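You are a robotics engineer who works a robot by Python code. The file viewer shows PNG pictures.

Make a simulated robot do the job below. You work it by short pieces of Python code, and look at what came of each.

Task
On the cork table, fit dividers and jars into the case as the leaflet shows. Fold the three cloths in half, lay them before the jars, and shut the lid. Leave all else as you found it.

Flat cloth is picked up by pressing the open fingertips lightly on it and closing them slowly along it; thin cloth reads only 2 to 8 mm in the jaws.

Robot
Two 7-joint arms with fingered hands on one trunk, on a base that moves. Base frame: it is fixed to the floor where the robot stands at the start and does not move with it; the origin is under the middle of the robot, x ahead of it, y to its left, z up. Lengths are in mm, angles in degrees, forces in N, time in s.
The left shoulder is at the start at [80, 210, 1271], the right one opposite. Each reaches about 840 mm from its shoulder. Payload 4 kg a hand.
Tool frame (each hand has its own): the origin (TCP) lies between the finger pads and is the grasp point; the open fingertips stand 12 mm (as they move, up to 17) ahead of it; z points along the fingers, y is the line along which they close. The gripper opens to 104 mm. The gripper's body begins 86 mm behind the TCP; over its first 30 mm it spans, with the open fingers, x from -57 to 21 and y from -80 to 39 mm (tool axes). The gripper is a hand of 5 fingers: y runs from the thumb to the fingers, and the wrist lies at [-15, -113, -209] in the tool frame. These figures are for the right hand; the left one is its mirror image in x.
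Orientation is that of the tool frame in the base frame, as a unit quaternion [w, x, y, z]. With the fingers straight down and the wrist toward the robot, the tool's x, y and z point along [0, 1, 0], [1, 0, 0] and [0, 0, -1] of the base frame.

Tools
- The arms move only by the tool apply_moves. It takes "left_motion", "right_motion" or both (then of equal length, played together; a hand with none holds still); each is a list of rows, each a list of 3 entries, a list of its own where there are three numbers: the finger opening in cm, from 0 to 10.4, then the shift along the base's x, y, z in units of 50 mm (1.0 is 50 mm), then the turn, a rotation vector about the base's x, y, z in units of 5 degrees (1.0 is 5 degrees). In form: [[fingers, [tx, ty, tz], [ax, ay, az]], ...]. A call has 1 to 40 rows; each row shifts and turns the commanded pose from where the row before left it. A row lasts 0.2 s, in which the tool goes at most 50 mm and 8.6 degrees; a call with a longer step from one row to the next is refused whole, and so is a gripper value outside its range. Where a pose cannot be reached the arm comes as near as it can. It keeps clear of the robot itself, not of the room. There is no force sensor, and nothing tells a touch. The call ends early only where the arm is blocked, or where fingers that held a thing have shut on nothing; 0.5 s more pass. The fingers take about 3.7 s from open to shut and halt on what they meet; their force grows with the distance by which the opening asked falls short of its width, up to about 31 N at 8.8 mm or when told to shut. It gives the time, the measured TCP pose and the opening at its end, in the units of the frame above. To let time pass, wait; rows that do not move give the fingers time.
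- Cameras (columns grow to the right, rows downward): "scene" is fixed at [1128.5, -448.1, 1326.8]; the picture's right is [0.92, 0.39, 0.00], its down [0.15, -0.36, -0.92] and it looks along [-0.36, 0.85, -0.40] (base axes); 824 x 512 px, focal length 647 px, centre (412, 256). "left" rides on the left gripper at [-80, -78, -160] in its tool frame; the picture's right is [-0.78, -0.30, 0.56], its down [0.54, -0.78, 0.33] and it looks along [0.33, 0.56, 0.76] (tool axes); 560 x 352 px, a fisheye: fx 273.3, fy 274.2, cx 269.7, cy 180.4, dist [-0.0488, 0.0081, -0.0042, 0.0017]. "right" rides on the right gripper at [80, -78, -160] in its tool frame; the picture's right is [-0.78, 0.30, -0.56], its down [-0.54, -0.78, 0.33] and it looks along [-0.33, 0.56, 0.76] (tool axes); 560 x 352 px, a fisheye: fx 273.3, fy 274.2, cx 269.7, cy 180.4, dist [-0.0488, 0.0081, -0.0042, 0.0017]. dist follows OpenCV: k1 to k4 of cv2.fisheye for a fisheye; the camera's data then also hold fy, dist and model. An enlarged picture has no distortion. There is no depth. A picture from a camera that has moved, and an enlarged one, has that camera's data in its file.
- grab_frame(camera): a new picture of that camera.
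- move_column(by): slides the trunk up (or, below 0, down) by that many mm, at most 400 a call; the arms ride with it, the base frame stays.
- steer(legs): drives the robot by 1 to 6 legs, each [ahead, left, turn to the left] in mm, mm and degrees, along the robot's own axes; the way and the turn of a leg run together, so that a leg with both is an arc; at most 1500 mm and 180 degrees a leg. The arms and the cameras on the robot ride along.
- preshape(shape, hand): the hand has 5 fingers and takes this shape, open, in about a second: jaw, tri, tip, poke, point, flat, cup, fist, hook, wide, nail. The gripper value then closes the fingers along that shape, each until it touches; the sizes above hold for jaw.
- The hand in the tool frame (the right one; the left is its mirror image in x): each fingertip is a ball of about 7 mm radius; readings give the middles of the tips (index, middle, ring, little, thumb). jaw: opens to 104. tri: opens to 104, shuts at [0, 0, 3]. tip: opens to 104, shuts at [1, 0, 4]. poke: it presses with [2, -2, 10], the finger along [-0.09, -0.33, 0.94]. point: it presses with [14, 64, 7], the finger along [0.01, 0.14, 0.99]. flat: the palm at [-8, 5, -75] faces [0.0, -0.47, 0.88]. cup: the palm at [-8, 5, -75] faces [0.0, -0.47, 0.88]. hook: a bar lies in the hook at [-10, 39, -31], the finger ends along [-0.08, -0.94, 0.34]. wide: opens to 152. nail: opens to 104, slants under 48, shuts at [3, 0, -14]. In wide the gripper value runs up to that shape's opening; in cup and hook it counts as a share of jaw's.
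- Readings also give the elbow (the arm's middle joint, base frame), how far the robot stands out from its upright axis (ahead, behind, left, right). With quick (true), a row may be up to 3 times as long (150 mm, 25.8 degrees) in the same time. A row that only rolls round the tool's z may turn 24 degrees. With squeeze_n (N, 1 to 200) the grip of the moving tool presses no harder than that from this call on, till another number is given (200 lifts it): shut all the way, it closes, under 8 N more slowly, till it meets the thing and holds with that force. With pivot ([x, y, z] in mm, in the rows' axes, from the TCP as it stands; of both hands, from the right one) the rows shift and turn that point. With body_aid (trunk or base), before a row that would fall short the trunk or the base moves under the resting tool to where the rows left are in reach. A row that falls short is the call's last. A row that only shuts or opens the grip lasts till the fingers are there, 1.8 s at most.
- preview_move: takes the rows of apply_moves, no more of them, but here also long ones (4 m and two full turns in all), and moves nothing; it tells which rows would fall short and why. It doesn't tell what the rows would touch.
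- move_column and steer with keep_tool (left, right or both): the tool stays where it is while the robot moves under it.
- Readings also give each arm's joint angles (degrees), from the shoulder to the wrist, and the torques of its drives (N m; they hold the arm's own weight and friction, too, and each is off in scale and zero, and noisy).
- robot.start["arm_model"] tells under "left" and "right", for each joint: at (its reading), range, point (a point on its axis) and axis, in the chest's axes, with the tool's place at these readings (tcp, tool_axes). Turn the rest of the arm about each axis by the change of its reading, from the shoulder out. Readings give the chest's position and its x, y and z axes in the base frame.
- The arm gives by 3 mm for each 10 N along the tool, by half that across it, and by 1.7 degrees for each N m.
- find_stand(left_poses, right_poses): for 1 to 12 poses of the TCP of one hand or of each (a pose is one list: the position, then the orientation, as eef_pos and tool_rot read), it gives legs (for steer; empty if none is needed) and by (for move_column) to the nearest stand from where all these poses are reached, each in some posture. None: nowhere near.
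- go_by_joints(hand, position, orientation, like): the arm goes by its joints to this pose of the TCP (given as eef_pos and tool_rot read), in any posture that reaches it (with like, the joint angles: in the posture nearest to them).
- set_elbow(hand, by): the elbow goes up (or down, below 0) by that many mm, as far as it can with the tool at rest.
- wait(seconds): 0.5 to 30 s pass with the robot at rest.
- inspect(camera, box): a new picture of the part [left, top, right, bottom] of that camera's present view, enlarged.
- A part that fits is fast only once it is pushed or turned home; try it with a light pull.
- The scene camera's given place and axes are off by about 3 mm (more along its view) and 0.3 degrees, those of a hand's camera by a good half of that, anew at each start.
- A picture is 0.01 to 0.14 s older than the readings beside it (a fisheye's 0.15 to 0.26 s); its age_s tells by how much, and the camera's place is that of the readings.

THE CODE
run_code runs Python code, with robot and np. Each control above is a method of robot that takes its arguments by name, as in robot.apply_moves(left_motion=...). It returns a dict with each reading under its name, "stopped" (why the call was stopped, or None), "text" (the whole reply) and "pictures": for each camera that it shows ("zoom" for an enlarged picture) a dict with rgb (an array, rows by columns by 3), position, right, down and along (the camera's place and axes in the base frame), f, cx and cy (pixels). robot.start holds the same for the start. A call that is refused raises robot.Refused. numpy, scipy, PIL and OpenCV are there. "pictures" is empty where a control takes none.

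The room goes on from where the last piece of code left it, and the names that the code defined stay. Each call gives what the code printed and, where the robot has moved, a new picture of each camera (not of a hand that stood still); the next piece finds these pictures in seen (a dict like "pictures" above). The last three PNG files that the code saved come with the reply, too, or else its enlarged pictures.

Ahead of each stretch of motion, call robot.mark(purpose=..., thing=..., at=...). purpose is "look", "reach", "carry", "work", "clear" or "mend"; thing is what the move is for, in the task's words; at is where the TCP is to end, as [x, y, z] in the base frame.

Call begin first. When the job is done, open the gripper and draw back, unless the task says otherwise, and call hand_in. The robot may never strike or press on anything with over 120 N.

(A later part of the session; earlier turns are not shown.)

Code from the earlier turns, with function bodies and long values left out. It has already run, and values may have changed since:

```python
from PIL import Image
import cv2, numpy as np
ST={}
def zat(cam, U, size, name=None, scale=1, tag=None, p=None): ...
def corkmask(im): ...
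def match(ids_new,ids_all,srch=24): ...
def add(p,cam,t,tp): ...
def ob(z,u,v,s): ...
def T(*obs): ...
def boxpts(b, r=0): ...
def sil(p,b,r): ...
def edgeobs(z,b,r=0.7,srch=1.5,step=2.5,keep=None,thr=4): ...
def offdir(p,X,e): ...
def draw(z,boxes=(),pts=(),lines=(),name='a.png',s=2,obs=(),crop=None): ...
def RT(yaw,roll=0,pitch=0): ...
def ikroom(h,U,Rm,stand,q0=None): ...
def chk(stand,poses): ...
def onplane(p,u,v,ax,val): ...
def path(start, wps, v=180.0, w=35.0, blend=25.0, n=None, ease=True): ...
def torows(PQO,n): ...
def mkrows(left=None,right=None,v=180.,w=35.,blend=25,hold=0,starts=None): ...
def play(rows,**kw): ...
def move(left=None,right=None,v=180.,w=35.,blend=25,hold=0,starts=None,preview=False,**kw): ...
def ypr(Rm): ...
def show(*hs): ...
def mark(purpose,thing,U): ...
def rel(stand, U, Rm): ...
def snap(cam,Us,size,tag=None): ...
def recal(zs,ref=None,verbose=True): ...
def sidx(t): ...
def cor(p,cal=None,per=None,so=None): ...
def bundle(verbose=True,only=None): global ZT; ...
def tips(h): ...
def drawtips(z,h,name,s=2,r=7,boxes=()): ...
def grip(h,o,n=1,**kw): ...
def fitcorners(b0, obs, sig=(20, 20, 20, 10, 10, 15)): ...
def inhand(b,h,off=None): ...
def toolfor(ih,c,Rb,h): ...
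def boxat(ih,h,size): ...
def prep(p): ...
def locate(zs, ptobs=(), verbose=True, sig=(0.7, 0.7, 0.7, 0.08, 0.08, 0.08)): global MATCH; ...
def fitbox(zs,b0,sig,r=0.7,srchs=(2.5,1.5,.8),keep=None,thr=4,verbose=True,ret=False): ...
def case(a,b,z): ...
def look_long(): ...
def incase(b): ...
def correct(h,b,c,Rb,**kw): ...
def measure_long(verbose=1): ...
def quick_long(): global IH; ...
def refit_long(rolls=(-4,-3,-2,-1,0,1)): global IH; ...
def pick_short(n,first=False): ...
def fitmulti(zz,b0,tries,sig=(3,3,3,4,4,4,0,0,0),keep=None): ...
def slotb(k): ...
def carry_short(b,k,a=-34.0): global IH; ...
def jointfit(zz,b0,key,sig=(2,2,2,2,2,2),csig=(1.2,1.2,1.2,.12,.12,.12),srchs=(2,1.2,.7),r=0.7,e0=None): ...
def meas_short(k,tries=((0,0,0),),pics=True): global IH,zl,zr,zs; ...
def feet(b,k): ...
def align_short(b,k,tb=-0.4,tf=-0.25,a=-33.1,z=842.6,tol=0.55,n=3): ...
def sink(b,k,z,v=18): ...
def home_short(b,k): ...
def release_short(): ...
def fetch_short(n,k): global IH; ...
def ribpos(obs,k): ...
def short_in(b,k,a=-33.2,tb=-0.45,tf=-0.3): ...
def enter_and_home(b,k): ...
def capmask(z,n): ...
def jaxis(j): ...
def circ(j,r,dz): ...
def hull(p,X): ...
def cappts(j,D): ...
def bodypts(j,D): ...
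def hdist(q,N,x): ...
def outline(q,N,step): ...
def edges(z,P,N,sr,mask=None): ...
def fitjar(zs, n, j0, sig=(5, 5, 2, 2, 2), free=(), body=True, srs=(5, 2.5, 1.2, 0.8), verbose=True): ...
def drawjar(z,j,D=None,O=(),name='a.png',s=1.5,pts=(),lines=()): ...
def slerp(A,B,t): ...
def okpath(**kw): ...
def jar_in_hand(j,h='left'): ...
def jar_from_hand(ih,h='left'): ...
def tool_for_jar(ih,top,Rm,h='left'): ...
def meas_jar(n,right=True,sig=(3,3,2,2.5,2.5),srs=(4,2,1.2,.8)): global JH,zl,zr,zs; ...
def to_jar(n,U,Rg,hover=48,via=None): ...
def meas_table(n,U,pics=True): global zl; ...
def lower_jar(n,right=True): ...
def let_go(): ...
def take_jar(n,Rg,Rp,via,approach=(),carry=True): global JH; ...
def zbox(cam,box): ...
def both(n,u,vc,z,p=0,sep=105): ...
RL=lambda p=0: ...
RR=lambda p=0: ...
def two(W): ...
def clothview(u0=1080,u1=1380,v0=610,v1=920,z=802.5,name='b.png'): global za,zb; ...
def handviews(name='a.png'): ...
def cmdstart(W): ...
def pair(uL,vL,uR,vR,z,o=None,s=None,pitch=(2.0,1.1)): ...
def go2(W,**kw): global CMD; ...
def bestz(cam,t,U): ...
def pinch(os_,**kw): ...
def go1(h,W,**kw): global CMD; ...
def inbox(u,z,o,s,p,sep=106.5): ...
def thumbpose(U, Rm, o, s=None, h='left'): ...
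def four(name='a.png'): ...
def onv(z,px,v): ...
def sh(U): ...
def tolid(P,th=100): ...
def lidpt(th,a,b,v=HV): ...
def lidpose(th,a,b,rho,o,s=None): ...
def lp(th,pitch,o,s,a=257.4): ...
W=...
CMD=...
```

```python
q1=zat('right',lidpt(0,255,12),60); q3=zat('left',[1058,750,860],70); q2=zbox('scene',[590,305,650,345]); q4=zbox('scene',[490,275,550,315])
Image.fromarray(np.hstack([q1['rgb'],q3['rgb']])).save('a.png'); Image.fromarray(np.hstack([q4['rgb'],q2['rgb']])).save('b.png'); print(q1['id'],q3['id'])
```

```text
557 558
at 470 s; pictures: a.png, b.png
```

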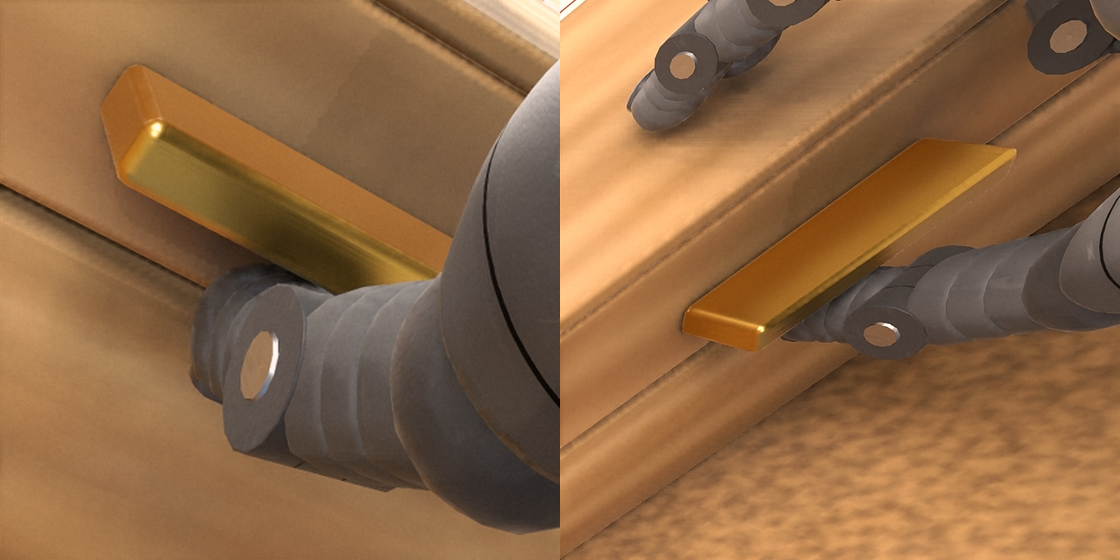

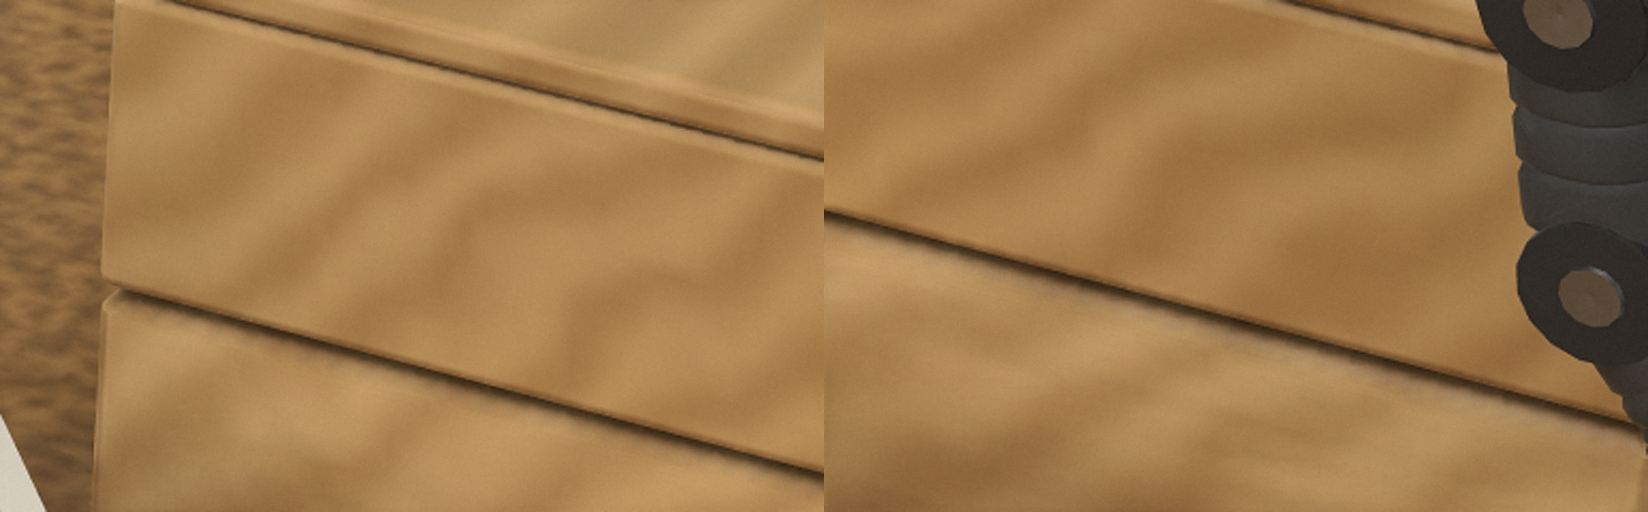

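```python
p0,R0=CMD[1][0],CMD[1][1]
W=[(p0+[22,0,-1.5],R0,56,45),(p0+[48,0,3],RT(180.4,0,53),66,80),(np.array([1125,765,925.]),RT(180.4,0,40),84,110)]
if okpath(right=W,blend=20):
    mark('clear','lid',W[-1][0])
    r=move(right=W,blend=20,starts={'right':CMD[1][:2]},squeeze_n=200); CMD=(CMD[0],W[-1])
    show()
    q1=zat('right',[1045,760,852],330); q3=zat('left',[1000,740,860],400); q2=zbox('scene',[470,200,730,380])
    Image.fromarray(np.hstack([q1['rgb'],q3['rgb']])).save('a.png'); Image.fromarray(q2['rgb']).save('b.png')
    s0=robot.start['pictures']['scene']['rgb']; s1=robot.grab_frame(camera='scene')['pictures']['scene']['rgb']
    Image.fromarray(np.vstack([s0,s1])).save('c.png')
```

```text
t 472.2 stopped None base [1462.3  600.2  175.2] chest z 1251.2
  left [1109.6  469.7  934.4] yaw,roll,pitch [173.9  -3.7   6.1] open 47.9 q [-31 -24  18 138  -1 -73  17] elbow [1483  324  984]
  right [1125.4  765.7  926. ] yaw,roll,pitch [180.4   0.3  40.1] open 86.1 q [  6 -50 -12 124 -37   3  28] elbow [1642  777 1073]
at 472 s; pictures: scene, right, a.png, b.png, c.png
```

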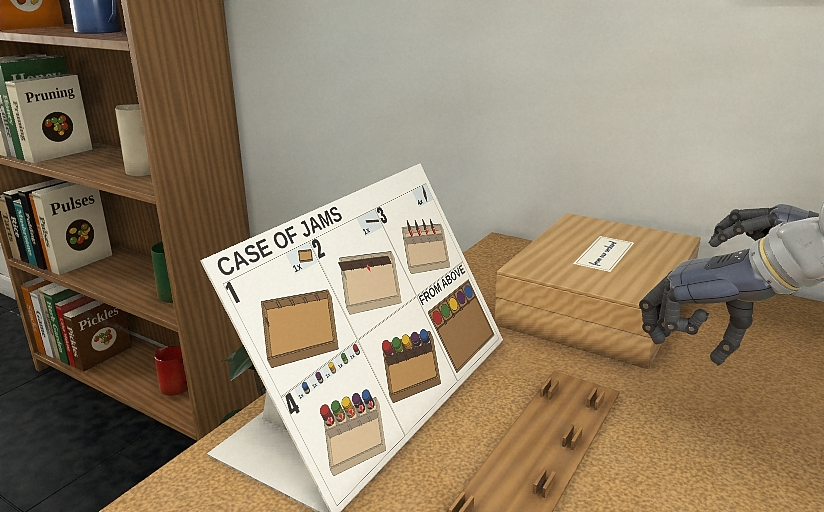

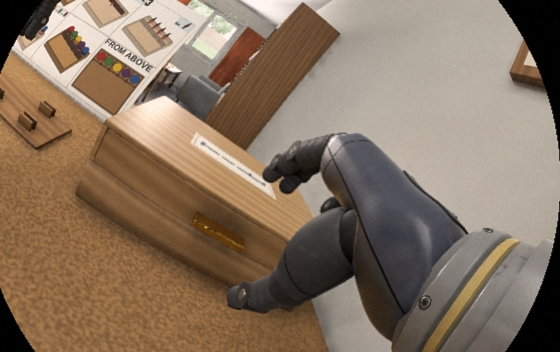

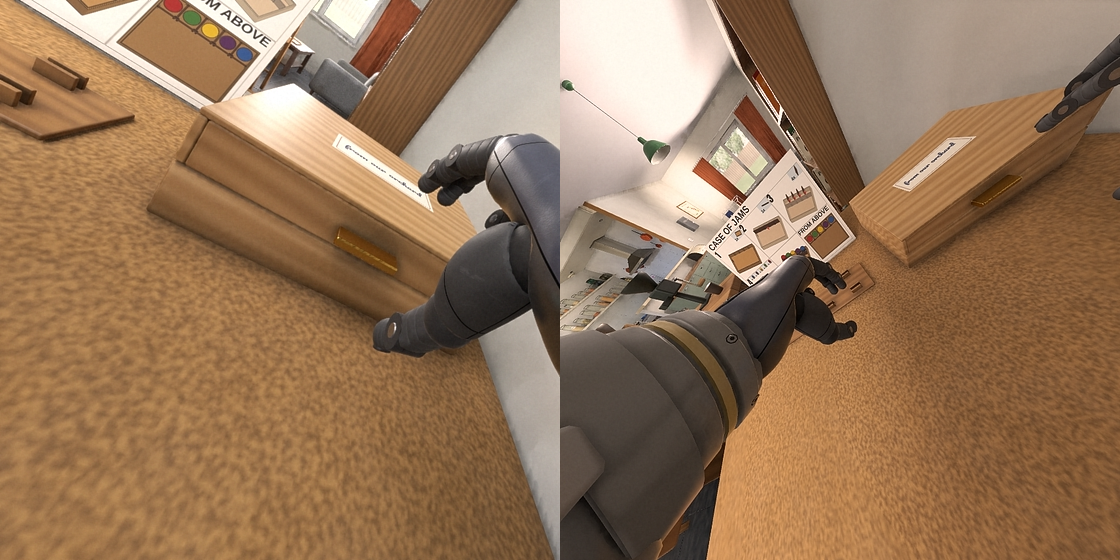

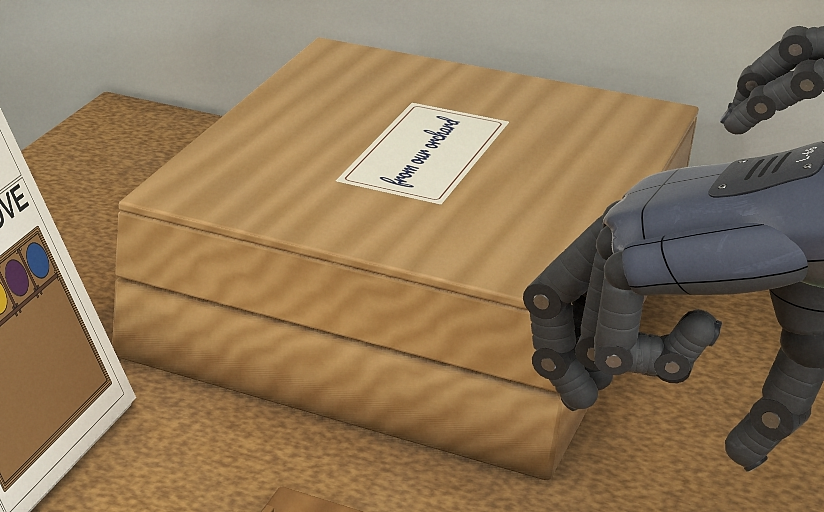

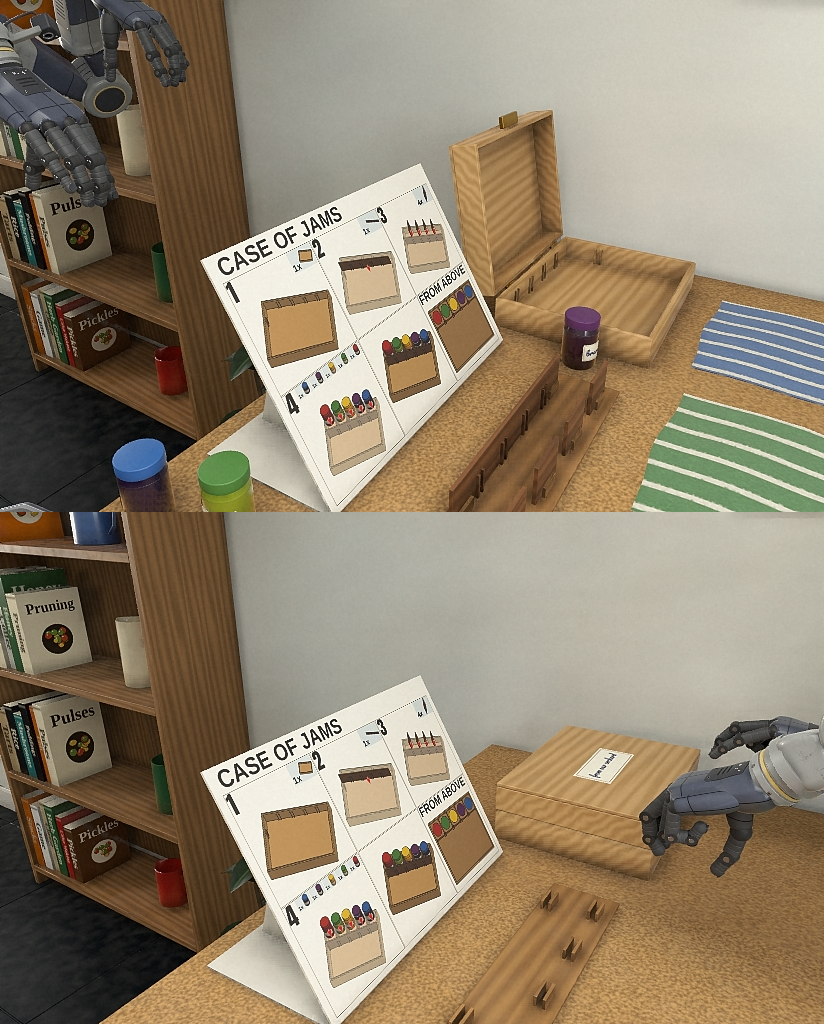

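Request:
hand_in()

```text
Handed in.
```

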